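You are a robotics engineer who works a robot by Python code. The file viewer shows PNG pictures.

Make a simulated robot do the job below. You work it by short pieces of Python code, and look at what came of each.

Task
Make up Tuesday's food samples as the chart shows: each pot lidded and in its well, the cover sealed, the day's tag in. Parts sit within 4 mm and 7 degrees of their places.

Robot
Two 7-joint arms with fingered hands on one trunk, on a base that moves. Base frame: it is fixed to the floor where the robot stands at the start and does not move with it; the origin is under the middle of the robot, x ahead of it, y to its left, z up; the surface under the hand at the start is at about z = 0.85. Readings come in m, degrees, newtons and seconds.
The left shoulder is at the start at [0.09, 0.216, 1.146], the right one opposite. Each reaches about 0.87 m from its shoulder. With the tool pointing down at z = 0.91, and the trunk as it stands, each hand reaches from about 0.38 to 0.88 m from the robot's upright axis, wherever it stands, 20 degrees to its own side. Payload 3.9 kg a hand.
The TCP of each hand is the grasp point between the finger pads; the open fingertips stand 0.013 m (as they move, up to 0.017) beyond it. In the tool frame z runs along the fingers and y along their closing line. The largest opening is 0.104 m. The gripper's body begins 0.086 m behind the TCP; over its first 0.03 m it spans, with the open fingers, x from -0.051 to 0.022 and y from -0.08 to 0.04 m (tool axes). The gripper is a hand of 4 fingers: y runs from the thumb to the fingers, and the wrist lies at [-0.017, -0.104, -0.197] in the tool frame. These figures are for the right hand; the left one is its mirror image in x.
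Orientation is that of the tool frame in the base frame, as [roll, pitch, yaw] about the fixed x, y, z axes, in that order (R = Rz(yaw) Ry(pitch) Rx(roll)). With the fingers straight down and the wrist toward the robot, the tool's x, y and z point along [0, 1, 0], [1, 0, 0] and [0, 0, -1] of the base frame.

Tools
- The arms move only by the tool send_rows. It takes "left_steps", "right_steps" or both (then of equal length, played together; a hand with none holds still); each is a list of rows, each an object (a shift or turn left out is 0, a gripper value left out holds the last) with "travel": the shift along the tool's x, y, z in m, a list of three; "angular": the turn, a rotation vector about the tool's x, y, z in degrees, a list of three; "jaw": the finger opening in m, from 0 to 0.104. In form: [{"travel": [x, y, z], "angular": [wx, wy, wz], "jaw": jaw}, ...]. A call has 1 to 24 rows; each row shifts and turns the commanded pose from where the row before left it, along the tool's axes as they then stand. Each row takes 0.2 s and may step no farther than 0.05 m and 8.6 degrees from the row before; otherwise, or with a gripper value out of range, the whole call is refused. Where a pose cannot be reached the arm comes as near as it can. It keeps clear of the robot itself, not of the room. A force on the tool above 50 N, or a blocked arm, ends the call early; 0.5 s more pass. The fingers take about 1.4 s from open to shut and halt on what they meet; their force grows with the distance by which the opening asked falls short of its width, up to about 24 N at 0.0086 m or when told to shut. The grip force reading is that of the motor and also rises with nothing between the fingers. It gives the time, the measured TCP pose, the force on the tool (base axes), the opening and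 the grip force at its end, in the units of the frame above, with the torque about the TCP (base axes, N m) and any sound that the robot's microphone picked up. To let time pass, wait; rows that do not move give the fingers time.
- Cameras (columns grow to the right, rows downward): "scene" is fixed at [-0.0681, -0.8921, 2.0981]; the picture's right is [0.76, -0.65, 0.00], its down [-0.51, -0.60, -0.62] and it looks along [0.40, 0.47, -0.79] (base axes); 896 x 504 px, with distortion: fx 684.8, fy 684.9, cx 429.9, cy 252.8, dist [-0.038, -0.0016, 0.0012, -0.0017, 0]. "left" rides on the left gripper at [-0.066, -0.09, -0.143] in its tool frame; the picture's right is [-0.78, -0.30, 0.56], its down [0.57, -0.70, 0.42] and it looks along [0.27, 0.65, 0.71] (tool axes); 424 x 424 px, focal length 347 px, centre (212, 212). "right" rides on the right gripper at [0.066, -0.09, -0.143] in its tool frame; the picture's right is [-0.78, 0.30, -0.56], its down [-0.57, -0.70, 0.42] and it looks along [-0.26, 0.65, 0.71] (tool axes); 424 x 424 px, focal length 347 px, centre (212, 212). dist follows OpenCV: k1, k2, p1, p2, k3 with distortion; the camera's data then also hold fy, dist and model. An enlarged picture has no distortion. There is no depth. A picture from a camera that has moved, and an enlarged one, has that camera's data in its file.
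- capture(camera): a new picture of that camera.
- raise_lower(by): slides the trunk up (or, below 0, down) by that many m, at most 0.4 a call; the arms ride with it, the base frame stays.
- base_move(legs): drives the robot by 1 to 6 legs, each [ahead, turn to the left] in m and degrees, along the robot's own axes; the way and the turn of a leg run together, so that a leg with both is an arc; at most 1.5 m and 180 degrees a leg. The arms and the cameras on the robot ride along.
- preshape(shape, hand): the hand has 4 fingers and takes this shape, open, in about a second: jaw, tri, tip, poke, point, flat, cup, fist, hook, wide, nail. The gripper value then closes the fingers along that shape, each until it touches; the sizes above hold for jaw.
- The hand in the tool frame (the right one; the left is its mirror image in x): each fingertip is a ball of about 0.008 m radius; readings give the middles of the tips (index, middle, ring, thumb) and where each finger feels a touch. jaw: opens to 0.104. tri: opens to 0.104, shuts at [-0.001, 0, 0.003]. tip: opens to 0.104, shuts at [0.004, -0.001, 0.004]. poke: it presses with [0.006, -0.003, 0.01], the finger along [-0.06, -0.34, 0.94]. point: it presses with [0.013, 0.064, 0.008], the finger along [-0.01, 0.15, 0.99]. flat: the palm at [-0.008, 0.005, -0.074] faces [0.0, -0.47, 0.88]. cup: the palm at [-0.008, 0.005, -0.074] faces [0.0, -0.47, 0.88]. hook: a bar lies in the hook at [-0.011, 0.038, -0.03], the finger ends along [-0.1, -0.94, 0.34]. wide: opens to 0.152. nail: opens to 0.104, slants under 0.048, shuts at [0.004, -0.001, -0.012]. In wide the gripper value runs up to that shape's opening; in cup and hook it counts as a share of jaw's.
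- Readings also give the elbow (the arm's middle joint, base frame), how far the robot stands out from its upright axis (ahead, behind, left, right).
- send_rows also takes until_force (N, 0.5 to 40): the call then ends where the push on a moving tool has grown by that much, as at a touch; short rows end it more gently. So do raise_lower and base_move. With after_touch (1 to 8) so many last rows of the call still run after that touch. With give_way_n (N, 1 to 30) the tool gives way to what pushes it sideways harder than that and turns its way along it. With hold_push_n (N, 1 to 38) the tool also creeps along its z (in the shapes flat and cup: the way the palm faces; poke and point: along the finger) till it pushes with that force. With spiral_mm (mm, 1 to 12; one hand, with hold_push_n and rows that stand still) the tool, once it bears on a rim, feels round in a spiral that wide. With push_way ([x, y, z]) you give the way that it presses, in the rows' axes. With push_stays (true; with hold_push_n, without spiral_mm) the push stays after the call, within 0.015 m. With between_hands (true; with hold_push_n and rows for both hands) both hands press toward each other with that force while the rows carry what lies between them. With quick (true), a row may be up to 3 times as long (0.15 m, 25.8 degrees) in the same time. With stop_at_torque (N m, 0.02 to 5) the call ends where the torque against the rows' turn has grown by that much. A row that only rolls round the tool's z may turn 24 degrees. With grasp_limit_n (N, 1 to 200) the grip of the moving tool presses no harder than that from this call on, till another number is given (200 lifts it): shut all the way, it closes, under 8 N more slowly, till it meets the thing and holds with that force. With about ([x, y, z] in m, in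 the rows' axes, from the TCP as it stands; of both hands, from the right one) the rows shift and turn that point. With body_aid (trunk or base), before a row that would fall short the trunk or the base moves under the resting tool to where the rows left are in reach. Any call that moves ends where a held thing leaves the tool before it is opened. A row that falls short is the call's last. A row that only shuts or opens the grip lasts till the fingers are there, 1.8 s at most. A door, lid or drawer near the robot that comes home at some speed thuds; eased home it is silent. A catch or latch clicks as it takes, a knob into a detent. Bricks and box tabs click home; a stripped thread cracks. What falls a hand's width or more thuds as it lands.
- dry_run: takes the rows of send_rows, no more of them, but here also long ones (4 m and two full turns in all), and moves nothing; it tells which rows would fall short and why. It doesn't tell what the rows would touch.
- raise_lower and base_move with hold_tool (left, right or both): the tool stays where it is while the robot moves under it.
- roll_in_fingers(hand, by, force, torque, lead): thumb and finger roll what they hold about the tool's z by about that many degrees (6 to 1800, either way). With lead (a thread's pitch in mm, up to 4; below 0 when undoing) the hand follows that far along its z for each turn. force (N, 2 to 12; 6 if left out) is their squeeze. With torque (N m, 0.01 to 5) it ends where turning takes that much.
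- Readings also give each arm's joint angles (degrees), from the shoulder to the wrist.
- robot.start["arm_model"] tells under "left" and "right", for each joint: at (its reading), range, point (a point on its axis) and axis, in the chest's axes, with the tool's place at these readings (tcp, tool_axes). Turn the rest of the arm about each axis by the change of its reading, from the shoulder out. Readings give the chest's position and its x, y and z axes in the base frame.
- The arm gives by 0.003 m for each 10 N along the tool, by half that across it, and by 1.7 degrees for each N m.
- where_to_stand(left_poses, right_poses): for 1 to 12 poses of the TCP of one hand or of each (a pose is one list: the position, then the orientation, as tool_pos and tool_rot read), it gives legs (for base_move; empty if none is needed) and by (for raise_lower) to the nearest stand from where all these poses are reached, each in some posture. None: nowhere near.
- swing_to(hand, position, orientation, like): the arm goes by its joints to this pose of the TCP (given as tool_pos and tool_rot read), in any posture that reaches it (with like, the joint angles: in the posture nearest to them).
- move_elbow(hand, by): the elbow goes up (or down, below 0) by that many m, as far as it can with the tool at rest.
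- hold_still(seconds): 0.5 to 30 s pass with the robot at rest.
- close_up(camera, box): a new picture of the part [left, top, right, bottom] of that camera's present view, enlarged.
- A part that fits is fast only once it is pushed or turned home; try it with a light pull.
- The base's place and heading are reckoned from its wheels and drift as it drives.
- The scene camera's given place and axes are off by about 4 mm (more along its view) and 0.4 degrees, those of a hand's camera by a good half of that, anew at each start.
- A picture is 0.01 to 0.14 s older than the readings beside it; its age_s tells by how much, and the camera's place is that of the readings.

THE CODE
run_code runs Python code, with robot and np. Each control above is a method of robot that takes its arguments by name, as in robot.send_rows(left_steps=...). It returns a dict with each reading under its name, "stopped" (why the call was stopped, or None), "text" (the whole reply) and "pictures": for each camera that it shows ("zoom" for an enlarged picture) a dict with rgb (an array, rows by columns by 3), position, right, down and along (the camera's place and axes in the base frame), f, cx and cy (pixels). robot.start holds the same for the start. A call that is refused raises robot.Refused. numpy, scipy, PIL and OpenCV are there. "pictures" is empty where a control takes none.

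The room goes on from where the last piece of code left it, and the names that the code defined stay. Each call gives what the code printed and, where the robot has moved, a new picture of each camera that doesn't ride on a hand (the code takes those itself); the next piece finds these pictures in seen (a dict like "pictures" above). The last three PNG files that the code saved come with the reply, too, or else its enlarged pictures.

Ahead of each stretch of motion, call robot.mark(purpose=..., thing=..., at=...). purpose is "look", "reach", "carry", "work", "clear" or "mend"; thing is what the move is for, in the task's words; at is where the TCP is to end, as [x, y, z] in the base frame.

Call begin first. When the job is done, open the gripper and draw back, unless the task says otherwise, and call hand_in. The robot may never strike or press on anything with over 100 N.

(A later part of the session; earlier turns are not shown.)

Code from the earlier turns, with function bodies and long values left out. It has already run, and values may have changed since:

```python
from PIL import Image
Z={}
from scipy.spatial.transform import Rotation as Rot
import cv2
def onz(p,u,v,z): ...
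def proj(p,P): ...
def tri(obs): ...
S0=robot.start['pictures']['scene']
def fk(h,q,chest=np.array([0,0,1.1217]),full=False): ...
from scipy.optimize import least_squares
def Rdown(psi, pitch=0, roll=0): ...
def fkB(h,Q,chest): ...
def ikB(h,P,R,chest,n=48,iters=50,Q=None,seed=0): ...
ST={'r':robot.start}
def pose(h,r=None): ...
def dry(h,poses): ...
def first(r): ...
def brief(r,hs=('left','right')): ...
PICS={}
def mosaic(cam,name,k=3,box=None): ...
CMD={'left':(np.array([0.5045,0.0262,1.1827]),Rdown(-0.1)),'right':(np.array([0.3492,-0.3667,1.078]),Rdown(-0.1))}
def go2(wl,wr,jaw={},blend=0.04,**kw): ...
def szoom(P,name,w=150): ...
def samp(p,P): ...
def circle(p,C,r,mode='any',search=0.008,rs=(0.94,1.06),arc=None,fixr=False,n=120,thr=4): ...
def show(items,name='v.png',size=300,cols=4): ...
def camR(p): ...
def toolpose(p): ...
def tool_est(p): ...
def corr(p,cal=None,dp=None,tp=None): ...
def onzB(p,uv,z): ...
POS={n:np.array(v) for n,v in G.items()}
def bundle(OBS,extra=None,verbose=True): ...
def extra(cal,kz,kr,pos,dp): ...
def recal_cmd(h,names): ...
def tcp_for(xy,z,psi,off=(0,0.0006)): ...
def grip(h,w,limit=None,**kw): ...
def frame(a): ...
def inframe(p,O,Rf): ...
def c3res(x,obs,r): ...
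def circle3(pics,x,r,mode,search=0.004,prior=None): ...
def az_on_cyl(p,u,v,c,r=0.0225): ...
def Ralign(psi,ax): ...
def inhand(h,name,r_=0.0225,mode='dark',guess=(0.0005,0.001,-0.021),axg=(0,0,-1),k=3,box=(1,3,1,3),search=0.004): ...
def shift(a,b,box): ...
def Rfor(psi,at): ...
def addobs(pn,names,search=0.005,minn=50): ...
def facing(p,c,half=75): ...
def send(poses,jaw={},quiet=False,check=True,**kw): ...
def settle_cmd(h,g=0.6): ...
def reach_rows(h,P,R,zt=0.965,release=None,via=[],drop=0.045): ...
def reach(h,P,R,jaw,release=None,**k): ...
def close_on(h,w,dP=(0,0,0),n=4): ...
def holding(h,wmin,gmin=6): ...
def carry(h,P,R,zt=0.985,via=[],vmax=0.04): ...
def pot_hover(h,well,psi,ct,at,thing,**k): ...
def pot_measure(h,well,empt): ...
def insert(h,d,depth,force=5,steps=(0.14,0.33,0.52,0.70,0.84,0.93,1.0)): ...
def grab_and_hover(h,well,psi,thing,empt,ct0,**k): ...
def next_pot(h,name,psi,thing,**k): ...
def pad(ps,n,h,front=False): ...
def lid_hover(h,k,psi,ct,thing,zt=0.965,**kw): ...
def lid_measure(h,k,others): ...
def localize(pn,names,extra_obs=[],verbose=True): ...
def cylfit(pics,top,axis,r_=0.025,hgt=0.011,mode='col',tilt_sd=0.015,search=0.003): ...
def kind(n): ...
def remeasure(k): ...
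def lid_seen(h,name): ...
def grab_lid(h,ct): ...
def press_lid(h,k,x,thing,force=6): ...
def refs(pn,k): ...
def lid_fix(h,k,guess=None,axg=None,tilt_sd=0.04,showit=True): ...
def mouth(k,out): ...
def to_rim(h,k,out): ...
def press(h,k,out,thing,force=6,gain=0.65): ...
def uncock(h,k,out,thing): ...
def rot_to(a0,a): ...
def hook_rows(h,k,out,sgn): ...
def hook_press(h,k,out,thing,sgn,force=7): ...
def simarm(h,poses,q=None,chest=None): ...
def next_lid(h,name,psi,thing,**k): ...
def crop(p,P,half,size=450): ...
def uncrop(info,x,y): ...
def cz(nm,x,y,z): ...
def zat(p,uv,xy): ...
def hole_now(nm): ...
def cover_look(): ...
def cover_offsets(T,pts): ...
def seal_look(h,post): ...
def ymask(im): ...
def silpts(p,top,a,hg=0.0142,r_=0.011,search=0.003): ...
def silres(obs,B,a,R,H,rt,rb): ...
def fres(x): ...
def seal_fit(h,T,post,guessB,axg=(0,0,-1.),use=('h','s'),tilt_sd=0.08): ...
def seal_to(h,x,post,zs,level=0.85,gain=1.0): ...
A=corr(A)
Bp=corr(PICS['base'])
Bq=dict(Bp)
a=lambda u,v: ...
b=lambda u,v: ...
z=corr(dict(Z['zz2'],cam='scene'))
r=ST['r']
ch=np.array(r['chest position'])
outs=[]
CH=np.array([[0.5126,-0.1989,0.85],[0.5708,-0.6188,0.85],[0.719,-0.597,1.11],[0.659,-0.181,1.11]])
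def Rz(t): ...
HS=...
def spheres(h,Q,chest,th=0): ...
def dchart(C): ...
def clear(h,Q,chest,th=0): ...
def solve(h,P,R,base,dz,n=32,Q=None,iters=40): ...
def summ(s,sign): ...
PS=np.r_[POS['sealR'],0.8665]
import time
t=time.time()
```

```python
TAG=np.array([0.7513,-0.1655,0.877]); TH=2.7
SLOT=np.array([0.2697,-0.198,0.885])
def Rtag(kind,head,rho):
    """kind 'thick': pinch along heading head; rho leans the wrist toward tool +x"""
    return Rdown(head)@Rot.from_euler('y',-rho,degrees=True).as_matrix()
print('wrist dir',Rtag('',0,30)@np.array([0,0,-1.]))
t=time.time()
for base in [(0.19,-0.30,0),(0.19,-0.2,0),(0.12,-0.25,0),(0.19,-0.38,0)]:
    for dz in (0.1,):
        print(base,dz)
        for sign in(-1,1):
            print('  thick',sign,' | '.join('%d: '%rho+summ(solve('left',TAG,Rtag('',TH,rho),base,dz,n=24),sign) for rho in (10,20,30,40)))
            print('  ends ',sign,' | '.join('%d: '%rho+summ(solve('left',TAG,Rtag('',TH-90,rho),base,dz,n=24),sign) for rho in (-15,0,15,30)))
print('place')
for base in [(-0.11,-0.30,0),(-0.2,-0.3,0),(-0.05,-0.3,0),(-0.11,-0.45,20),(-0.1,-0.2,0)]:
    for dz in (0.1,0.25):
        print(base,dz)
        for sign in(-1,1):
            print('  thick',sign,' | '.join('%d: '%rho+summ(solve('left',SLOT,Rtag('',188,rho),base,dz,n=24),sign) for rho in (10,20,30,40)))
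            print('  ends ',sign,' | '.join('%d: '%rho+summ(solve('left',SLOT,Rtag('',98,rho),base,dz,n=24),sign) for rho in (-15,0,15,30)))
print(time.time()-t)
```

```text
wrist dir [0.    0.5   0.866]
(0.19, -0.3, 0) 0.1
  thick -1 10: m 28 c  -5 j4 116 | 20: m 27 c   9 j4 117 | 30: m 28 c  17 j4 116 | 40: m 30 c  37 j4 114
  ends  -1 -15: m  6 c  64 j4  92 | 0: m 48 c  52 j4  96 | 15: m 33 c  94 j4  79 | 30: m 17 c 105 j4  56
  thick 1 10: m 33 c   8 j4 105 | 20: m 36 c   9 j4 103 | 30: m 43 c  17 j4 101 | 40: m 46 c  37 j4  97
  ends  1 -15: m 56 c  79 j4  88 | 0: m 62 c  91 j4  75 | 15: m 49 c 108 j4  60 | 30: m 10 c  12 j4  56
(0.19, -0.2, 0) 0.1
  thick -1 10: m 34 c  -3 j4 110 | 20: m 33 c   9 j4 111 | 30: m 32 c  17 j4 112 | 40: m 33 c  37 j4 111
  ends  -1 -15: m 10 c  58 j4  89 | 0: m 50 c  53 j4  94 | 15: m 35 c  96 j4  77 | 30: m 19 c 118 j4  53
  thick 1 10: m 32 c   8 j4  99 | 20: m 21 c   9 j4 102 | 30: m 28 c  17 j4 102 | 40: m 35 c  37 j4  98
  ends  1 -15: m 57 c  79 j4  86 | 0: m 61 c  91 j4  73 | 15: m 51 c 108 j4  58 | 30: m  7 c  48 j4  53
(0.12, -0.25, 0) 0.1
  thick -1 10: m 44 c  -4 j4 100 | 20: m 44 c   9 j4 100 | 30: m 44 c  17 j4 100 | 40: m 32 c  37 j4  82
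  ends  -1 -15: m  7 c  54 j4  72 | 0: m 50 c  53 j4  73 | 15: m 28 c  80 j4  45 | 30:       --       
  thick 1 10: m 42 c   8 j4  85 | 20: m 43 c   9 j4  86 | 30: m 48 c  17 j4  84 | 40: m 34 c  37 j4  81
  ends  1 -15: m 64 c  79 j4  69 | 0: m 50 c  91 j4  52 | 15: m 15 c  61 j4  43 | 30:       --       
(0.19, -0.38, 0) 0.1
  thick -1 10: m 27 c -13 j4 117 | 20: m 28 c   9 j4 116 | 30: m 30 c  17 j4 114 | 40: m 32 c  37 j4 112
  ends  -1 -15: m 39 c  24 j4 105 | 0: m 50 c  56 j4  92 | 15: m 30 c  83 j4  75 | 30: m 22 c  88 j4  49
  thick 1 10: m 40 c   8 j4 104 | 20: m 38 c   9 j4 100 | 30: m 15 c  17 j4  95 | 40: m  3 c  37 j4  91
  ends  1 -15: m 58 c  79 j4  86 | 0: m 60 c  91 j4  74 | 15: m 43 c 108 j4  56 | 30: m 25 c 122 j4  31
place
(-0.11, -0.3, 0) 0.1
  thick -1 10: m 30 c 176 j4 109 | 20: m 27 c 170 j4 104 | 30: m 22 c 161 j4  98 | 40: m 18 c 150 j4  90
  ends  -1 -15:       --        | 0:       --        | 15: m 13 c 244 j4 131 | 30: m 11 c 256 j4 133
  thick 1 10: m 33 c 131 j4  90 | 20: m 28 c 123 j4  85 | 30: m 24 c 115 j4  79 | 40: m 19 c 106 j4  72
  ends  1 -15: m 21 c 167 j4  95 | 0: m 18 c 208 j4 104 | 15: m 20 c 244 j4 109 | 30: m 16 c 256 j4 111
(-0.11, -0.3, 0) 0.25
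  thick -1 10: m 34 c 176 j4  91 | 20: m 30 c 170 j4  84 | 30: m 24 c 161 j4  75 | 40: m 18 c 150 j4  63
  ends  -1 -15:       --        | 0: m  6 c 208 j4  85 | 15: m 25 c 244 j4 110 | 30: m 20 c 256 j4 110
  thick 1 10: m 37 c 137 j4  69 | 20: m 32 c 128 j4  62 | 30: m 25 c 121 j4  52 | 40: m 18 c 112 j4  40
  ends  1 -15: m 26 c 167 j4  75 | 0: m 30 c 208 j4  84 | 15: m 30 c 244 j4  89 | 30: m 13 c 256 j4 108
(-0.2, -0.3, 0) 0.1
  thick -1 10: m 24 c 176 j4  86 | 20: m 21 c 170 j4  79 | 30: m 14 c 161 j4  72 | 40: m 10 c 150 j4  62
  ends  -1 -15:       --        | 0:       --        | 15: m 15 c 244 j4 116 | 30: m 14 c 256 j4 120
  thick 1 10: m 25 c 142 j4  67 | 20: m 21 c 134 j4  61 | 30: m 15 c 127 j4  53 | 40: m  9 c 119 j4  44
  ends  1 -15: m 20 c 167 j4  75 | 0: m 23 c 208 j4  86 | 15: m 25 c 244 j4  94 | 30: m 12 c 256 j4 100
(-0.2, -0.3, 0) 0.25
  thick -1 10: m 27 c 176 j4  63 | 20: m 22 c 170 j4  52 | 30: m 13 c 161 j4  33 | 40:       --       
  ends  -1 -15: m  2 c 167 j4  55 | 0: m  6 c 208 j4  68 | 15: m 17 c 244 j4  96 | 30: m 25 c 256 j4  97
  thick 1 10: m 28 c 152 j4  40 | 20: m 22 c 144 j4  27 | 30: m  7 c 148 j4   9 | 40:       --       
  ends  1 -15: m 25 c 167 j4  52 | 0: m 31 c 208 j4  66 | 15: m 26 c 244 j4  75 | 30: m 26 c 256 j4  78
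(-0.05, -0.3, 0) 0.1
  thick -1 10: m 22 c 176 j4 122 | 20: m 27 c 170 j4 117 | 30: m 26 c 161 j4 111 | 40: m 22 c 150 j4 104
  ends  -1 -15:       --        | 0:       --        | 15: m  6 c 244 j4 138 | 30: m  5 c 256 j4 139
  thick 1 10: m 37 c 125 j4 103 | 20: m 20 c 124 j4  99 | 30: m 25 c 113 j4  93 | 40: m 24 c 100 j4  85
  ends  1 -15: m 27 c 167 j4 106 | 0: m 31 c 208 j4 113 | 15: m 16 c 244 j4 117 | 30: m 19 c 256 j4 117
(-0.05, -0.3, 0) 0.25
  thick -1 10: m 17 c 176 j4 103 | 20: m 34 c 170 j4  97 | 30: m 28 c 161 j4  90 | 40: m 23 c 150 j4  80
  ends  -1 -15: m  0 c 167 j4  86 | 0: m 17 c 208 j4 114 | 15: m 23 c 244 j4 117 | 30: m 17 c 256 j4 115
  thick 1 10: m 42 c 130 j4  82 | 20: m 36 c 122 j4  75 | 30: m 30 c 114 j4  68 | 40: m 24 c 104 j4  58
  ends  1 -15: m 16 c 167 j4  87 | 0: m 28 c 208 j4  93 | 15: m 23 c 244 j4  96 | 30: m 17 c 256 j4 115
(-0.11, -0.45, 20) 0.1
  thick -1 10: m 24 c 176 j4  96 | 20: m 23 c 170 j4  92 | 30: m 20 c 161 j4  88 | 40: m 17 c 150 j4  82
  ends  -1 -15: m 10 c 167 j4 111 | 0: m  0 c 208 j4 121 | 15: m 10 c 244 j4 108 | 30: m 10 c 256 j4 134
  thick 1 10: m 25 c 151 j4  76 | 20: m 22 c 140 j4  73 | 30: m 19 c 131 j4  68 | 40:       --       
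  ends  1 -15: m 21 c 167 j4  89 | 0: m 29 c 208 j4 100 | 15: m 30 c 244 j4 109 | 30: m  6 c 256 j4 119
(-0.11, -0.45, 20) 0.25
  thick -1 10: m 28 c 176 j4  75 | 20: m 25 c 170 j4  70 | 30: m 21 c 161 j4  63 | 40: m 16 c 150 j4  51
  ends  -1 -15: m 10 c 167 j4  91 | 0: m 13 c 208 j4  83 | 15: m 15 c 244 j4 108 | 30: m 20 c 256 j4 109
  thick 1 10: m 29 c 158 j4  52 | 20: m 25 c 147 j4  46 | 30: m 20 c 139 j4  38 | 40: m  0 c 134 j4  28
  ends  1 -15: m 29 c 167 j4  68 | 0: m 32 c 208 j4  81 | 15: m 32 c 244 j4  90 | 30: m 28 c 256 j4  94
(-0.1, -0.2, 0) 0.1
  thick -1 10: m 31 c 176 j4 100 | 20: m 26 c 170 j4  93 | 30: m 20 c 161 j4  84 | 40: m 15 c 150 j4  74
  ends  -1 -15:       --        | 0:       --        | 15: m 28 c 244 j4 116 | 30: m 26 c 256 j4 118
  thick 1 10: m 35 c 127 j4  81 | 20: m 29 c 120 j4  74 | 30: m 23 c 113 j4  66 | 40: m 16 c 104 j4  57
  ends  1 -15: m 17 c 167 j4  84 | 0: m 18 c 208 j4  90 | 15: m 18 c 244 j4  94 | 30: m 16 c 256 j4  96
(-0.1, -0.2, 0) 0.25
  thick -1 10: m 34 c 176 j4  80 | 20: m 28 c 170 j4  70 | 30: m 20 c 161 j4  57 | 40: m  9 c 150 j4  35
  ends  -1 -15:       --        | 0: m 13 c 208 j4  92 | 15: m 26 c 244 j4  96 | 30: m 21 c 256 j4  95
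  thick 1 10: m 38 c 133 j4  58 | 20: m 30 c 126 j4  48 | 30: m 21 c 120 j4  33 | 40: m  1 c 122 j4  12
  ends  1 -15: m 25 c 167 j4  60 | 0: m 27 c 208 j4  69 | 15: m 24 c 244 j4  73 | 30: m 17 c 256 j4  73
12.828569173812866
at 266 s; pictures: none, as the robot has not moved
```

```python
def colclear(base):
    c=np.array([[-0.055,0.09,0],[-0.055,-0.09,0]])@Rz(base[2]).T+[base[0],base[1],0]
    return ((0.183-0.1405*c[:,1])-c[:,0]).min()
t=time.time()
for base in [(0.22,-0.30,0),(0.21,-0.2,0),(0.22,-0.30,-15),(0.2,-0.3,-30),(0.22,-0.38,-15),(0.2,-0.22,-15)]:
    for dz in (0.08,0.2):
        print(base,dz,'col %.3f'%colclear(base),'seal',' | '.join('%d: '%psi+summ(solve('right',PS,Rdown(psi),base,dz,n=16),-1) for psi in (90,)))
        for sign in(-1,1):
            print('  thick183',sign,' | '.join('%d: '%rho+summ(solve('left',TAG,Rtag('',TH+180,rho),base,dz,n=24),sign) for rho in (-25,-15,0,15)))
print(time.time()-t)
```

```text
(0.22, -0.3, 0) 0.08 col 0.048 seal 90: m 42 c  17 j4  84
  thick183 -1 -25: m 20 c 103 j4  76 | -15: m 21 c  84 j4  76 | 0: m 20 c  61 j4  73 | 15: m 17 c  40 j4  66
  thick183 1 -25: m 27 c 108 j4  59 | -15: m 25 c 106 j4  58 | 0: m 21 c 105 j4  54 | 15: m 16 c  77 j4  47
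(0.22, -0.3, 0) 0.2 col 0.048 seal 90: m 46 c  13 j4  68
  thick183 -1 -25: m 15 c  92 j4  58 | -15: m 23 c  77 j4  59 | 0: m 22 c  54 j4  55 | 15: m 18 c  33 j4  43
  thick183 1 -25: m 28 c 108 j4  38 | -15: m 27 c 106 j4  37 | 0: m 23 c  95 j4  31 | 15: m 12 c  47 j4  14
(0.21, -0.2, 0) 0.08 col 0.043 seal 90: m 34 c  -1 j4  66
  thick183 -1 -25: m 19 c 108 j4  69 | -15: m 22 c  91 j4  66 | 0: m 18 c  62 j4  57 | 15: m 11 c  23 j4  40
  thick183 1 -25: m 29 c 108 j4  51 | -15: m 25 c 106 j4  47 | 0: m 19 c 105 j4  38 | 15: m  8 c  57 j4  18
(0.21, -0.2, 0) 0.2 col 0.043 seal 90: m  3 c  11 j4  18
  thick183 -1 -25: m 19 c  98 j4  46 | -15: m 22 c  77 j4  43 | 0:       --        | 15:       --       
  thick183 1 -25: m 22 c 108 j4  24 | -15: m 15 c 106 j4  17 | 0:       --        | 15:       --       
(0.22, -0.3, -15) 0.08 col 0.021 seal 90: m 38 c  11 j4  65
  thick183 -1 -25: m 23 c 108 j4  93 | -15: m 26 c  93 j4  94 | 0: m 24 c  74 j4  92 | 15: m 19 c  60 j4  88
  thick183 1 -25: m 33 c 108 j4  77 | -15: m 29 c 106 j4  76 | 0: m 26 c 105 j4  74 | 15: m 21 c 107 j4  69
(0.22, -0.3, -15) 0.2 col 0.021 seal 90: m 35 c  -1 j4  37
  thick183 -1 -25: m 13 c 108 j4  77 | -15: m 28 c  93 j4  80 | 0: m 28 c  75 j4  79 | 15: m 24 c  63 j4  73
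  thick183 1 -25: m 35 c 108 j4  60 | -15: m 35 c 106 j4  60 | 0: m 31 c 105 j4  57 | 15: m 26 c 104 j4  51
(0.2, -0.3, -30) 0.08 col 0.013 seal 90:       --       
  thick183 -1 -25: m 18 c 108 j4  97 | -15: m 24 c  97 j4  99 | 0: m 23 c  72 j4 100 | 15: m 19 c  61 j4  98
  thick183 1 -25: m 12 c  43 j4  99 | -15: m 32 c 106 j4  83 | 0: m 27 c 105 j4  81 | 15: m 23 c 107 j4  78
(0.2, -0.3, -30) 0.2 col 0.013 seal 90:       --       
  thick183 -1 -25: m 19 c 102 j4  85 | -15: m 23 c  99 j4  86 | 0: m 31 c  79 j4  87 | 15: m 27 c  71 j4  83
  thick183 1 -25: m 40 c 108 j4  68 | -15: m 39 c 106 j4  68 | 0: m 35 c 105 j4  67 | 15: m 30 c 107 j4  62
(0.22, -0.38, -15) 0.08 col 0.032 seal 90: m 44 c  20 j4  71
  thick183 -1 -25: m 18 c  92 j4  90 | -15: m 24 c  80 j4  92 | 0: m 23 c  61 j4  94 | 15: m 18 c  48 j4  92
  thick183 1 -25: m 29 c 108 j4  74 | -15: m 26 c 106 j4  75 | 0: m 24 c 105 j4  74 | 15: m 21 c  91 j4  72
(0.22, -0.38, -15) 0.2 col 0.032 seal 90: m 43 c  13 j4  49
  thick183 -1 -25: m 14 c  80 j4  76 | -15: m 17 c  85 j4  78 | 0: m 28 c  66 j4  80 | 15: m 25 c  59 j4  77
  thick183 1 -25: m 32 c 108 j4  57 | -15: m 32 c 106 j4  59 | 0: m 31 c 105 j4  59 | 15: m 26 c  93 j4  55
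(0.2, -0.22, -15) 0.08 col 0.030 seal 90: m 28 c -14 j4  35
  thick183 -1 -25: m 21 c 108 j4  87 | -15: m 26 c  99 j4  85 | 0: m 23 c  78 j4  81 | 15: m 17 c  58 j4  73
  thick183 1 -25: m 32 c 108 j4  69 | -15: m 30 c 106 j4  68 | 0: m 25 c 105 j4  62 | 15: m 19 c 106 j4  54
(0.2, -0.22, -15) 0.2 col 0.030 seal 90:       --       
  thick183 -1 -25: m 23 c 108 j4  71 | -15: m 29 c  94 j4  70 | 0: m 26 c  73 j4  65 | 15: m 20 c  53 j4  54
  thick183 1 -25: m 35 c 108 j4  52 | -15: m 34 c 106 j4  50 | 0: m 29 c 105 j4  44 | 15: m 21 c  88 j4  30
5.8401782512664795
at 266 s; pictures: none, as the robot has not moved
```

```python
def fam(h,P,R,base,dz,sign,n=64):
    chest=np.array([base[0],base[1],1.1217+dz]); M=Rz(base[2]).T
    Q,e,m,pts=ikB(h,M@(np.array(P)-chest),M@R,np.zeros(3),n=n,iters=8)   # no centring: spreads over the swivel
    for _ in range(4): Q,e,m,pts=ikB(h,M@(np.array(P)-chest),M@R,np.zeros(3),iters=8,Q=Q)
    k=(e<0.002)&(Q[:,5]*sign>0)&(Q[:,4]*sign<0)&(m>3); Q=Q[k]; m=m[k]; el=pts[k][:,3]@Rz(base[2]).T+chest
    C,Rr=spheres(h,Q,chest,base[2]); d=dchart(C)-Rr; o=np.argsort(el[:,2])
    return [(Q[i],m[i],d[i].min(),d[i].argmin(),el[i]) for i in o]
for base,dz in [((0.21,-0.36,-8),0.16),((0.21,-0.36,0),0.16),((0.22,-0.39,-5),0.12)]:
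  for psi,pit in ((85,0),(100,0),(115,0),(100,10)):
    F=fam('right',PS,Rdown(psi,pit),base,dz,-1,n=128); print(base,dz,psi,pit,len(F))
    for q,m,d,i,el in F[::max(1,len(F)//5)]: print('    ',q.round(0),'m%.0f c%.0f sph%d'%(m,d*1e3,i),el.round(2))
```

```text
(0.21, -0.36, -8) 0.16 85 0 34
     [ 37.   7.  -1.  65.  46. -95. -80.] m20 c-13 sph10 [ 0.45 -0.63  1.07]
     [ 36.  12.  -8.  66.  54. -91. -76.] m24 c-6 sph10 [ 0.45 -0.65  1.07]
     [ 39.  27. -29.  69.  76. -80. -70.] m35 c7 sph11 [ 0.45 -0.71  1.1 ]
     [ 43.  33. -39.  69.  85. -74. -69.] m41 c11 sph11 [ 0.45 -0.73  1.12]
     [ 57.  43. -67.  69. 110. -59. -71.] m54 c17 sph12 [ 0.48 -0.76  1.19]
     [ 65.  45. -80.  68. 123. -54. -75.] m41 c19 sph11 [ 0.49 -0.76  1.22]
(0.21, -0.36, -8) 0.16 100 0 31
     [ 44.   9.  -4.  54.  51. -99. -93.] m16 c-13 sph9 [ 0.48 -0.63  1.1 ]
     [ 43.  13. -11.  55.  59. -96. -90.] m19 c-6 sph9 [ 0.48 -0.65  1.1 ]
     [ 47.  25. -32.  58.  80. -87. -86.] m28 c8 sph10 [ 0.48 -0.7   1.12]
     [ 50.  29. -42.  58.  90. -82. -85.] m33 c13 sph10 [ 0.48 -0.71  1.14]
     [ 61.  37. -68.  57. 115. -70. -89.] m45 c22 sph10 [ 0.5  -0.73  1.19]
     [ 75.  36. -96.  53. 142. -63. -98.] m22 c28 sph10 [ 0.53 -0.71  1.24]
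(0.21, -0.36, -8) 0.16 115 0 29
     [  53.    8.   -5.   39.   50. -102. -109.] m13 c-23 sph8 [ 0.51 -0.62  1.13]
     [  52.   13.  -18.   41.   63.  -99. -105.] m16 c-12 sph9 [ 0.51 -0.64  1.13]
     [  54.   19.  -34.   43.   80.  -94. -103.] m21 c-3 sph9 [ 0.51 -0.66  1.15]
     [  58.   24.  -48.   44.   94.  -89. -102.] m26 c4 sph9 [ 0.51 -0.68  1.16]
     [  64.   28.  -64.   43.  110.  -83. -104.] m32 c11 sph9 [ 0.52 -0.68  1.19]
     [  71.   28.  -82.   40.  128.  -79. -108.] m36 c17 sph9 [ 0.53 -0.68  1.21]
(0.21, -0.36, -8) 0.16 100 10 28
     [ 48.  11.  -2.  43.  61. -99. -98.] m16 c17 sph8 [ 0.49 -0.64  1.12]
     [ 48.  14.  -9.  44.  68. -97. -97.] m18 c22 sph9 [ 0.49 -0.66  1.12]
     [ 49.  22. -25.  46.  85. -90. -95.] m25 c34 sph9 [ 0.49 -0.68  1.13]
     [ 53.  27. -40.  46. 100. -85. -95.] m30 c42 sph9 [ 0.49 -0.7   1.15]
     [ 60.  32. -61.  44. 120. -78. -99.] m37 c47 sph10 [ 0.51 -0.71  1.18]
     [  65.   33.  -73.   42.  132.  -75. -102.] m32 c48 sph9 [ 0.52 -0.71  1.2 ]
(0.21, -0.36, 0) 0.16 85 0 36
     [ 28.   9.   8.  75.  44. -99. -79.] m16 c-16 sph10 [ 0.45 -0.62  1.05]
     [  32.    1.   18.   74.   32. -103.  -85.] m12 c-28 sph9 [ 0.46 -0.58  1.05]
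     [ 28.  31. -17.  79.  72. -83. -68.] m32 c7 sph11 [ 0.45 -0.71  1.08]
     [ 32.  43. -32.  79.  86. -73. -66.] m42 c14 sph12 [ 0.46 -0.75  1.11]
     [ 53.  57. -68.  79. 114. -54. -70.] m50 c19 sph12 [ 0.49 -0.78  1.21]
     [  75.   57. -100.   75.  144.  -44.  -84.] m20 c28 sph11 [ 0.53 -0.75  1.28]
(0.21, -0.36, 0) 0.16 100 0 32
     [  35.    8.   11.   66.   41. -106.  -94.] m9 c-24 sph9 [ 0.48 -0.61  1.07]
     [ 33.  19.  -5.  68.  60. -99. -87.] m16 c-4 sph9 [ 0.47 -0.66  1.07]
     [ 35.  33. -24.  70.  80. -88. -82.] m27 c13 sph10 [ 0.48 -0.71  1.1 ]
     [ 39.  41. -35.  71.  91. -81. -81.] m34 c19 sph10 [ 0.48 -0.73  1.13]
     [ 55.  52. -67.  70. 117. -66. -86.] m47 c28 sph11 [ 0.51 -0.76  1.2 ]
     [ 68.  53. -89.  68. 135. -59. -93.] m29 c34 sph10 [ 0.53 -0.74  1.25]
(0.21, -0.36, 0) 0.16 115 0 29
     [  41.   10.    8.   56.   42. -110. -106.] m5 c-33 sph8 [ 0.5  -0.61  1.09]
     [  39.   20.  -10.   59.   62. -104. -100.] m11 c-8 sph8 [ 0.5  -0.65  1.09]
     [ 41.  30. -25.  61.  79. -96. -97.] m19 c5 sph9 [ 0.5  -0.69  1.11]
     [ 44.  35. -35.  61.  89. -91. -96.] m24 c12 sph9 [ 0.51 -0.71  1.13]
     [ 56.  45. -63.  61. 113. -79. -99.] m36 c25 sph9 [ 0.53 -0.73  1.19]
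     [  59.   46.  -69.   60.  118.  -77. -100.] m38 c27 sph9 [ 0.53 -0.73  1.2 ]
(0.21, -0.36, 0) 0.16 100 10 28
     [  37.   13.   10.   59.   55. -105.  -95.] m10 c8 sph8 [ 0.49 -0.63  1.08]
     [  36.   17.    3.   60.   63. -102.  -93.] m13 c17 sph8 [ 0.49 -0.65  1.08]
     [ 36.  28. -13.  61.  81. -94. -90.] m21 c36 sph9 [ 0.48 -0.69  1.1 ]
     [ 39.  37. -28.  62.  96. -86. -90.] m29 c46 sph10 [ 0.49 -0.72  1.12]
     [ 52.  48. -60.  60. 124. -73. -95.] m40 c56 sph10 [ 0.51 -0.75  1.19]
     [ 59.  50. -73.  58. 135. -69. -99.] m29 c58 sph10 [ 0.52 -0.74  1.21]
(0.22, -0.39, -5) 0.12 85 0 34
     [  31.    5.    1.   80.   44. -101.  -72.] m14 c-9 sph10 [ 0.45 -0.64  1.01]
     [  33.   -2.   10.   78.   34. -105.  -77.] m10 c-21 sph9 [ 0.46 -0.61  1.01]
     [ 35.  31. -27.  83.  75. -82. -60.] m33 c14 sph12 [ 0.45 -0.75  1.05]
     [ 39.  39. -36.  84.  84. -75. -59.] m40 c15 sph13 [ 0.46 -0.78  1.08]
     [ 56.  52. -65.  84. 107. -57. -61.] m57 c16 sph13 [ 0.49 -0.81  1.17]
     [ 63.  54. -75.  84. 116. -52. -64.] m48 c18 sph13 [ 0.5  -0.81  1.2 ]
(0.22, -0.39, -5) 0.12 100 0 30
     [  38.    4.    3.   71.   44. -108.  -86.] m7 c-14 sph9 [ 0.48 -0.63  1.03]
     [  40.   -4.   14.   68.   30. -112.  -92.] m3 c-30 sph8 [ 0.48 -0.6   1.04]
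     [ 41.  31. -31.  75.  82. -88. -75.] m27 c21 sph11 [ 0.48 -0.75  1.07]
     [ 51.  43. -52.  75. 101. -75. -75.] m40 c26 sph11 [ 0.5  -0.78  1.13]
     [ 62.  47. -69.  75. 116. -66. -78.] m48 c29 sph11 [ 0.51 -0.79  1.18]
(0.22, -0.39, -5) 0.12 115 0 28
     [  43.    8.   -2.   62.   50. -112.  -97.] m3 c-15 sph8 [ 0.5  -0.64  1.05]
     [  43.   15.  -13.   64.   62. -107.  -93.] m8 c0 sph9 [ 0.5  -0.68  1.06]
     [ 46.  27. -30.  65.  82. -97. -89.] m18 c17 sph9 [ 0.5  -0.72  1.09]
     [ 51.  34. -44.  66.  95. -90. -89.] m25 c23 sph10 [ 0.51 -0.74  1.11]
     [ 62.  40. -64.  65. 112. -80. -92.] m35 c29 sph10 [ 0.53 -0.76  1.16]
     [ 73.  42. -84.  63. 130. -72. -97.] m34 c34 sph10 [ 0.54 -0.75  1.21]
(0.22, -0.39, -5) 0.12 100 10 29
     [  38.    9.    3.   66.   58. -106.  -87.] m9 c19 sph8 [ 0.48 -0.66  1.04]
     [  38.   14.   -4.   67.   66. -103.  -85.] m12 c30 sph9 [ 0.48 -0.68  1.04]
     [ 40.  28. -23.  68.  86. -92. -82.] m23 c49 sph10 [ 0.48 -0.73  1.07]
     [ 44.  35. -34.  68.  97. -85. -82.] m30 c56 sph10 [ 0.49 -0.76  1.09]
     [ 56.  44. -59.  67. 120. -73. -86.] m42 c61 sph11 [ 0.5  -0.78  1.15]
     [ 60.  46. -66.  66. 126. -70. -89.] m38 c63 sph11 [ 0.51 -0.78  1.17]
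at 266 s; pictures: none, as the robot has not moved
```

```python
SB=(0.22,-0.37,-6.); DZ=0.15; SC=(0.22-0.43*np.cos(np.radians(6)),-0.37+0.43*np.sin(np.radians(6)),-6.)
chn=np.array(ST['r']['chest position'])
def tonow(P,R,base,dz=DZ):
    M=Rz(-base[2]); return chn+M@(np.array(P)-[base[0],base[1],1.1225+dz]),M@R
for nm,h,P,R,b,s in [('tag','left',TAG,Rdown(TH+180),SB,1),('tag hover','left',TAG+[0,0,0.1],Rdown(TH+180),SB,1),('tag hi','left',TAG+[0,0,0.29],Rdown(TH+180),SB,1),('seal','right',PS,Rdown(98,4),SB,-1),('seal hi','right',PS+[-0.05,-0.05,0.3],Rdown(90),SB,-1),('slot','left',SLOT,Rdown(8),SC,1),('post','right',np.r_[POS['postR'],0.935],Rdown(40),SC,-1)]:
    F=fam(h,P,R,b,DZ,s,n=96); print(nm,len(F))
    for q,m,d,i,el in F[::max(1,len(F)//3)]: print('    ',q.round(0),'m%.0f c%.0f sph%d'%(m,d*1e3,i),el.round(2))
print('floor seen',[onz(corr(S0),u,v,0)[:2].round(2) for u,v in [(0,0),(0,250),(0,503),(200,503),(448,503),(895,503)]])
PL=CMD['left'][0]
L=[(PL+[0,0,0.05],Rdown(-20)),(np.array([0.33,0.12,1.02]),Rdown(30)),(np.array([0.34,0.24,1.02]),Rdown(90))]
L+=[tonow(TAG+[-0.03,0.04,0.25],Rdown(130),SB),tonow(TAG+[0,0,0.12],Rdown(TH+180),SB),tonow(TAG,Rdown(TH+180),SB)]
print(dry('left',L)['text'][:900])
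Rr_=[tonow(PS+[-0.12,-0.1,0.3],Rdown(60),SB),tonow(PS+[0,-0.03,0.12],Rdown(98,4),SB),tonow(PS,Rdown(98,4),SB)]
print([x[0] for x in Rr_]); print(dry('right',Rr_)['text'][:900])
```

```text
tag 12
     [ 48.  43. -49.  54. -99. 111.  24.] m4 c88 sph6 [ 0.56 -0.03  1.15]
     [ 57.  48. -72.  54. -81. 102.  24.] m13 c96 sph7 [ 0.57 -0.03  1.19]
     [  77.   49. -113.   56.  -50.   88.   18.] m27 c105 sph7 [ 0.6  -0.05  1.26]
tag hover 7
     [ 62.  56. -68.  65. -77. 110.  31.] m5 c56 sph18 [ 0.57 -0.    1.23]
     [ 71.  58. -84.  66. -67. 104.  29.] m11 c56 sph18 [ 0.57 -0.    1.26]
     [ 74.  59. -90.  66. -63. 102.  28.] m13 c56 sph18 [ 0.58 -0.01  1.28]
     [  94.   55. -125.   68.  -40.   90.   19.] m22 c56 sph18 [ 0.59 -0.04  1.34]
tag hi 1
     [ 124.   58. -144.   73.  -27.  104.   16.] m3 c96 sph18 [ 0.55 -0.05  1.46]
seal 21
     [  38.    8.    1.   63.   52. -103.  -89.] m12 c-1 sph9 [ 0.48 -0.64  1.07]
     [ 38.  16. -10.  65.  64. -98. -85.] m17 c12 sph9 [ 0.47 -0.67  1.07]
     [ 56.  43. -63.  66. 115. -69. -85.] m46 c38 sph11 [ 0.5  -0.76  1.18]
seal hi 17
     [  48.   51.  -12.   99.  102. -105.  -45.] m10 c83 sph18 [ 0.46 -0.81  1.19]
     [ 52.  59. -21.  99. 110. -97. -47.] m18 c83 sph18 [ 0.45 -0.83  1.22]
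     [ 58.  67. -32.  99. 117. -90. -50.] m25 c83 sph18 [ 0.44 -0.84  1.26]
     [ 73.  76. -54.  98. 129. -80. -56.] m35 c83 sph18 [ 0.43 -0.85  1.32]
slot 7
     [  14.   56.  -34.  123. -160.   78. -114.] m4 c201 sph18 [-0.    0.1   1.11]
     [  37.   67.  -59.  122. -153.   73.  -96.] m11 c201 sph18 [0.06 0.11 1.19]
     [  83.   65. -109.  121. -145.   62.  -69.] m19 c201 sph18 [0.14 0.06 1.31]
     [ 112.   41. -140.  119. -140.   48.  -39.] m7 c201 sph18 [ 0.17 -0.08  1.4 ]
post 24
     [ 31.  -7. -20.  83.  15. -76. -13.] m16 c118 sph18 [ 0.01 -0.51  1.04]
     [ 35.   7. -33.  86.  27. -72.  -1.] m30 c118 sph18 [ 0.03 -0.57  1.05]
     [ 66.  37. -79.  92.  54. -44.  33.] m52 c118 sph18 [ 0.11 -0.68  1.2 ]
Traceback (most recent call last):
  File "code115", line 8, in <module>
    print('floor seen',[onz(corr(S0),u,v,0)[:2].round(2) for u,v in [(0,0),(0,250),(0,503),(200,503),(448,503),(895,503)]])
                            ~~~~^^^^
  File "code21", line 15, in corr
    cal=CAL[p['cam']] if cal is None else cal; q=dict(p)
            ~^^^^^^^
KeyError: 'cam'
at 266 s; pictures: none, as the robot has not moved
```

```python
print('floor seen',[onz(S0,u,v,0)[:2].round(2) for u,v in [(0,0),(0,250),(0,503),(200,503),(448,503),(895,503)]])
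PL=CMD['left'][0]
DL=(np.array([0.32,0.20,1.02]),Rdown(45))
L=[(PL+[0,0,0.05],Rdown(-20)),DL]
L+=[tonow([0.66,0.0,1.03],Rdown(120),SB),tonow([0.70,-0.05,0.97],Rdown(170),SB),tonow(TAG+[0,0,0.07],Rdown(TH+180),SB),tonow(TAG,Rdown(TH+180),SB)]
print([x[0].round(3) for x in L])
d=dry('left',L); print(d.keys()); print(d['text'][:900])
DR=tonow(PS+[-0.12,-0.1,0.3],Rdown(70),SB)
Rr_=[DR,tonow(PS+[0,-0.03,0.12],Rdown(98,4),SB),tonow(PS,Rdown(98,4),SB)]
print([x[0] for x in Rr_]); print(dry('right',Rr_)['text'][:900])
```

```text
floor seen [array([0.31, 3.3 ]), array([-0.3 ,  1.47]), array([-0.65,  0.47]), array([-0.17,  0.07]), array([ 0.41, -0.41]), array([ 1.46, -1.32])]
[array([ 0.36 , -0.027,  0.99 ]), array([0.32, 0.2 , 1.02]), array([0.298, 0.413, 0.881]), array([0.343, 0.368, 0.821]), array([0.406, 0.258, 0.798]), array([0.406, 0.258, 0.728])]
dict_keys(['stopped', 'text', 'every row is in reach', 'left fingertips at the last pose, as now bent (base frame)', 'pictures'])
every row is in reach
left fingertips at the last pose, as now bent (base frame): [[0.399, 0.266, 0.718], [0.406, 0.249, 0.72], [0.414, 0.231, 0.786], [0.408, 0.26, 0.72]]
[array([ 0.3783, -0.2562,  1.0171]), array([ 0.4903, -0.1741,  0.8371]), array([ 0.4872, -0.1442,  0.7171])]
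every row is in reach
right fingertips at the last pose, as now bent (base frame): [[0.469, -0.111, 0.715], [0.49, -0.106, 0.715], [0.519, -0.147, 0.77], [0.497, -0.18, 0.711]]
at 266 s; pictures: scene
```

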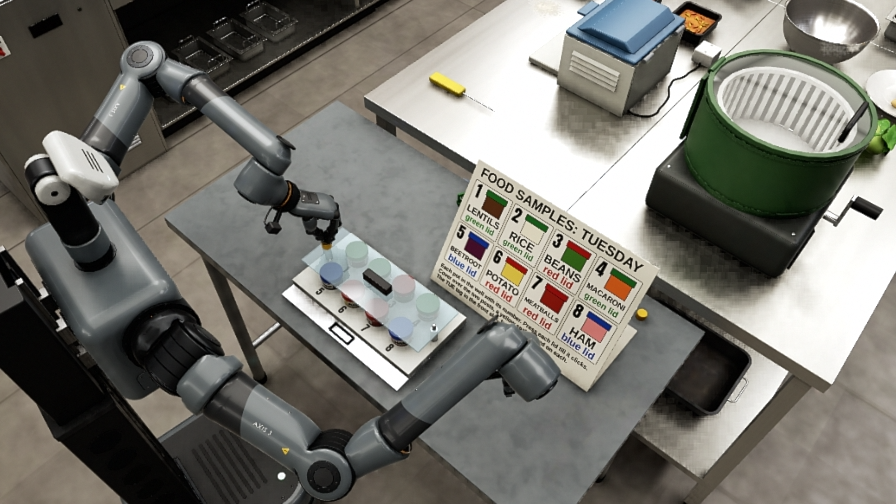

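```python
for z in (0.85,0.9,0.95): print(z,[onz(S0,u,v,z)[:2].round(3) for u,v in [(365,99),(832,385),(648,200),(775,275)]])
def resync(r,hs=('left','right')):
    ST['r']=r
    for h in hs: CMD[h]=pose(h,r)
robot.mark(purpose='clear',thing='left seal',at=[0.36,-0.027,1.09])
r=robot.raise_lower(by=0.15); resync(r); print(first(r)); brief(r,('left','right')); print(r['chest position'])
```

```text
0.85 [array([0.775, 0.39 ]), array([ 0.968, -0.938]), array([ 1.08 , -0.369]), array([ 1.122, -0.704])]
0.9 [array([0.742, 0.338]), array([ 0.926, -0.936]), array([ 1.034, -0.39 ]), array([ 1.074, -0.712])]
0.95 [array([0.708, 0.287]), array([ 0.885, -0.934]), array([ 0.988, -0.411]), array([ 1.026, -0.719])]
t: 268.4
t 268.4 stopped None {}
  left [0.3587, -0.0277, 1.0896] [179.8, 0.1, 69.9] F [0.6, -0.1, -0.2] T [-0.01, 0.02, 0.02] w 0.0001 g 23.8 q [101.1, 55.9, -87.2, 118.1, -111.1, 62.0, -107.1]
  right [0.422, -0.5303, 1.1358] [-179.8, 0.0, 135.4] F [-0.1, 0.4, 0.2] T [-0.03, 0.03, 0.03] w 0.0567 g 0.2 q [21.3, 64.9, 19.2, 83.0, 87.3, -99.8, -44.2]
[-0.099, -0.0019, 1.2718]
at 268 s; pictures: scene
```

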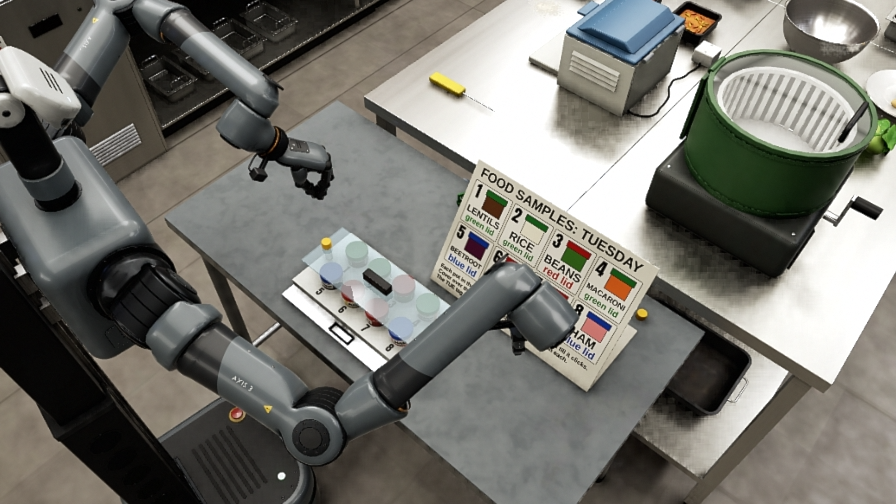

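```python
p=corr(szoom((*POS['postL'],0.925),'sealL_done',60)); im=p['rgb'].copy()
th_=np.linspace(0,6.3,80)
for z,rr in ((0.9185,0.0109),(0.9345,0.0109)):
    for uv in proj(p,np.c_[POS['postL'][0]+rr*np.cos(th_),POS['postL'][1]+rr*np.sin(th_),z+0*th_]): cv2.circle(im,(int(uv[0]),int(uv[1])),1,(255,0,255),-1)
Image.fromarray(im).save('a.png')
robot.mark(purpose='reach',thing='right yellow seal and TUE tag',at=[0.79,-0.574,0.867])
r=go2([(np.array([0.32,0.20,1.18]),Rdown(45))],[(np.array([0.378,-0.275,1.18]),Rdown(72))],jaw={'left':0.03,'right':0.042})
print(r['left_elbow'],r['right_elbow'],r['stands out'],r['chest position'],r['robot x, y, heading'])
```

```text
t 271.2 stopped None {}
  left [0.3207, 0.2014, 1.1808] [179.7, 0.3, 135.0] F [0.7, -0.5, 0.1] T [-0.03, -0.03, 0.0] w 0.0272 g 0.1 q [107.8, 88.3, -84.3, 131.8, -98.3, 98.8, -73.0]
  right [0.3787, -0.2742, 1.1809] [180.0, 0.1, 161.6] F [-0.1, -0.6, 0.8] T [0.0, -0.01, -0.02] w 0.0419 g 0.2 q [24.5, 61.1, 9.8, 118.6, 101.8, -99.5, -26.1]
[0.1031, 0.4558, 1.4152] [0.0876, -0.4692, 1.1704] [0.534, 0.235, 0.526, 0.548] [-0.1001, -0.0006, 1.2732] [-0.0988, 0.0012, -0.1]
at 271 s; pictures: scene, a.png
```

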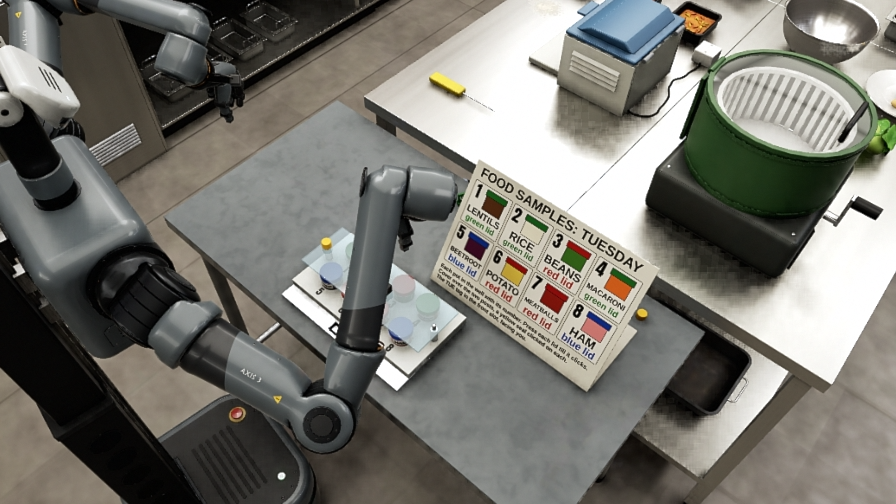

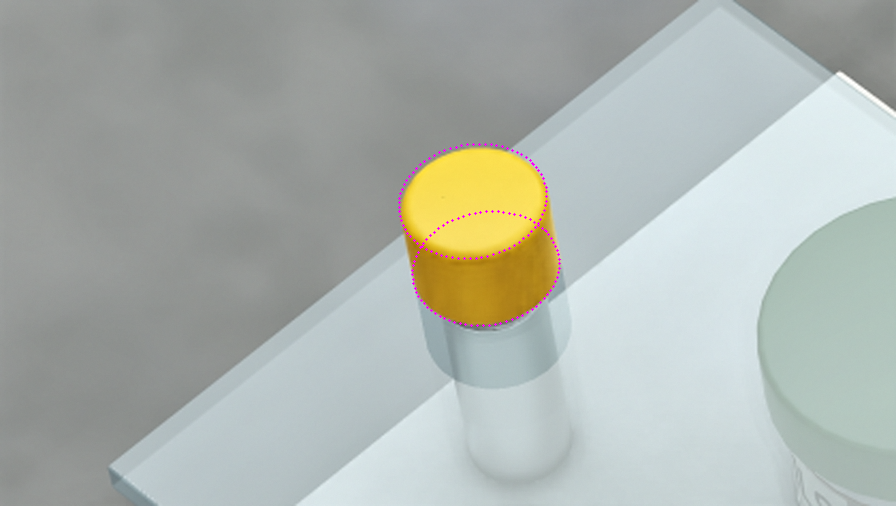

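```python
def drive_path(b,legs,n=25):
    x,y,t=b; out=[]
    for s,a in legs:
        for i in range(n):
            tm=np.radians(t+a/n/2); x+=s/n*np.cos(tm); y+=s/n*np.sin(tm); t+=a/n; out.append((x,y,t))
    return np.array(out)
def pathclear(T):
    cc=9;lc=9
    for b in T:
        c=np.array([[-0.055,0.09,0],[-0.055,-0.09,0],[-0.175,0.09,0]])@Rz(b[2]).T+[b[0],b[1],0]
        cc=min(cc,((0.183-0.1405*c[:,1])-c[:,0]).min())
        for lg in [(0.331,-0.718),(0.187,0.31)]:
            d=np.abs((Rz(-b[2])@np.r_[np.array(lg)-b[:2],0])[:2]); lc=min(lc,np.linalg.norm(np.maximum(d-0.125,0))-0.11-0.02)
    return cc,lc
# check the table's front edge again
p=corr(szoom((0.22,-0.3,0.85),'tmp',330)); im=p['rgb'].copy()
for y in np.arange(-0.7,0.2,0.02): cv2.circle(im,tuple(int(v) for v in proj(p,[0.183-0.1405*y,y,0.85])),1,(255,0,0),-1)
Image.fromarray(im).save('a.png')
b0=(-0.0995,0.0,-0.1)
for s1 in (0.0,0.06):
  for al in (65,75,85,95):
    def res(x):
        e=drive_path(b0,[(s1,-al),(x[0],0),(x[1],al-5.9)])[-1]; return e[:2]-SB[:2]
    x=least_squares(res,[0.2,0.2]).x; legs=[(s1,-al),(x[0],0),(x[1],al-5.9)]
    print(s1,al,x.round(3),np.round(pathclear(drive_path(b0,legs)),3))
```

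```text
0.0 65 [0.234 0.284] [0.047 0.078]
0.0 75 [0.129 0.4  ] [0.047 0.079]
0.0 85 [0.049 0.488] [0.047 0.079]
0.0 95 [-0.017  0.555] [0.047 0.079]
0.06 65 [0.24  0.219] [0.047 0.076]
0.06 75 [0.135 0.337] [0.047 0.078]
0.06 85 [0.053 0.425] [0.047 0.078]
0.06 95 [-0.013  0.493] [0.047 0.079]
at 271 s; pictures: a.png
```

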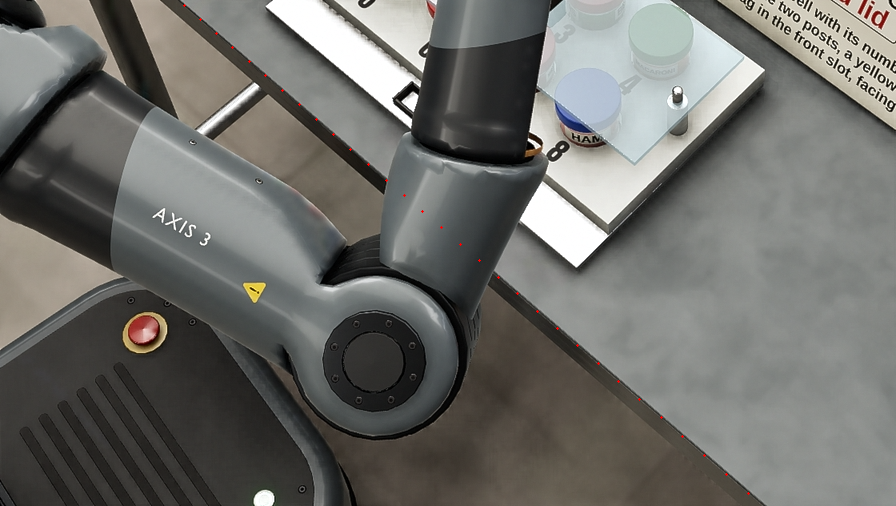

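```python
robot.mark(purpose='reach',thing='right yellow seal and TUE tag',at=[0.67,-0.69,1.18])
r=robot.base_move(legs=[[0.06,-65.0],[0.24,0.0],[0.217,59.1]]); resync(r); print(r['text'])
```

```text
t: 278.9
left_tool_pos: [0.6664, -0.2066, 1.1813]
left_tool_rot: [179.9, 0.1, 130.2]
left_force: [0.3, -0.4, 0.0]
left_ft_torque: [-0.03, 0.03, 0.0]
left_width: 0.0272
left_grip_force: 0.2
left_shape: tri
left_fingertips: [[-0.0085, 0.0225, 0.0037], [0.0114, 0.0216, 0.0037], [0.031, -0.0068, -0.0542], [-0.0005, -0.0234, 0.0034]]
left_joint angles: [107.6, 88.3, -84.2, 131.6, -98.1, 98.8, -73.3]
left_elbow: [0.4743, 0.0658, 1.4151]
right_tool_pos: [0.6838, -0.6849, 1.1803]
right_tool_rot: [180.0, 0.0, 157.4]
right_force: [0.1, 0.4, 1.0]
right_ft_torque: [-0.03, -0.01, 0.02]
right_width: 0.0422
right_grip_force: 0.1
right_shape: tri
right_fingertips: [[0.0088, 0.0294, 0.0041], [-0.0104, 0.0289, 0.0042], [-0.0303, -0.0071, -0.0539], [-0.0003, -0.0295, 0.0028]]
right_joint angles: [24.7, 61.1, 9.6, 118.4, 101.9, -99.6, -26.3]
right_elbow: [0.3852, -0.8551, 1.1706]
trunk travel left (down, up): [-0.726, 0.214]
robot x, y, heading: [0.2266, -0.379, -4.5]
stands out: [0.534, 0.235, 0.527, 0.548]
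chest position: [0.2315, -0.3737, 1.2733]
chest axes: [[0.9966, -0.0824, -0.0006], [0.0824, 0.9966, -0.0003], [0.0006, 0.0002, 1.0]]
at 279 s; pictures: scene
```

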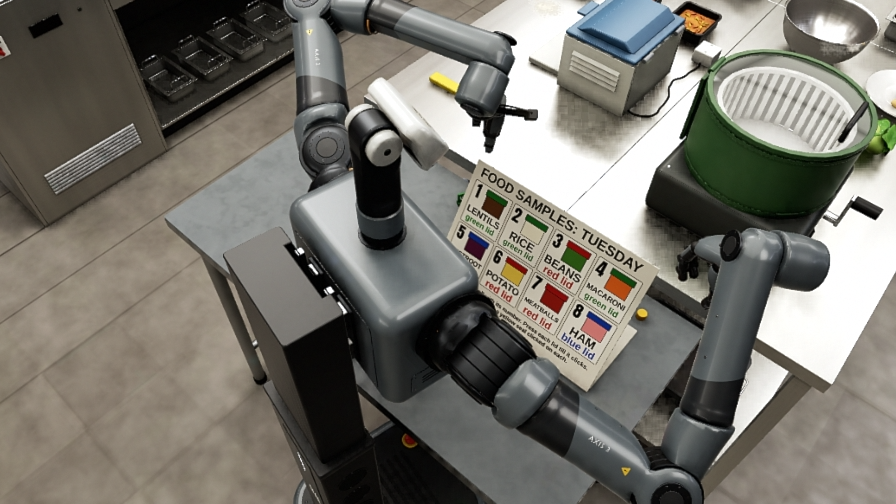

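```python
pl=corr(mosaic('left','BL0',3)); pr=corr(mosaic('right','BR0',3))
def ov(p,pts,col=(255,0,255)):
    im=p['rgb'].copy()
    for P in pts:
        if (np.array(P)-p['position'])@p['along']>0.02:
            uv=proj(p,P); cv2.circle(im,(int(uv[0]),int(uv[1])),4,col,1,cv2.LINE_AA)
    return im
known=[*CH,np.r_[POS['sealR'],0.866],[0.7502,-0.1409,0.887],[0.7525,-0.1901,0.887],[0.697,-0.178,0.853],[0.754,-0.593,0.853]]
Image.fromarray(ov(pl,known)).save('a.png'); Image.fromarray(ov(pr,known)).save('b.png')
```

```text
at 279 s; pictures: a.png, b.png
```

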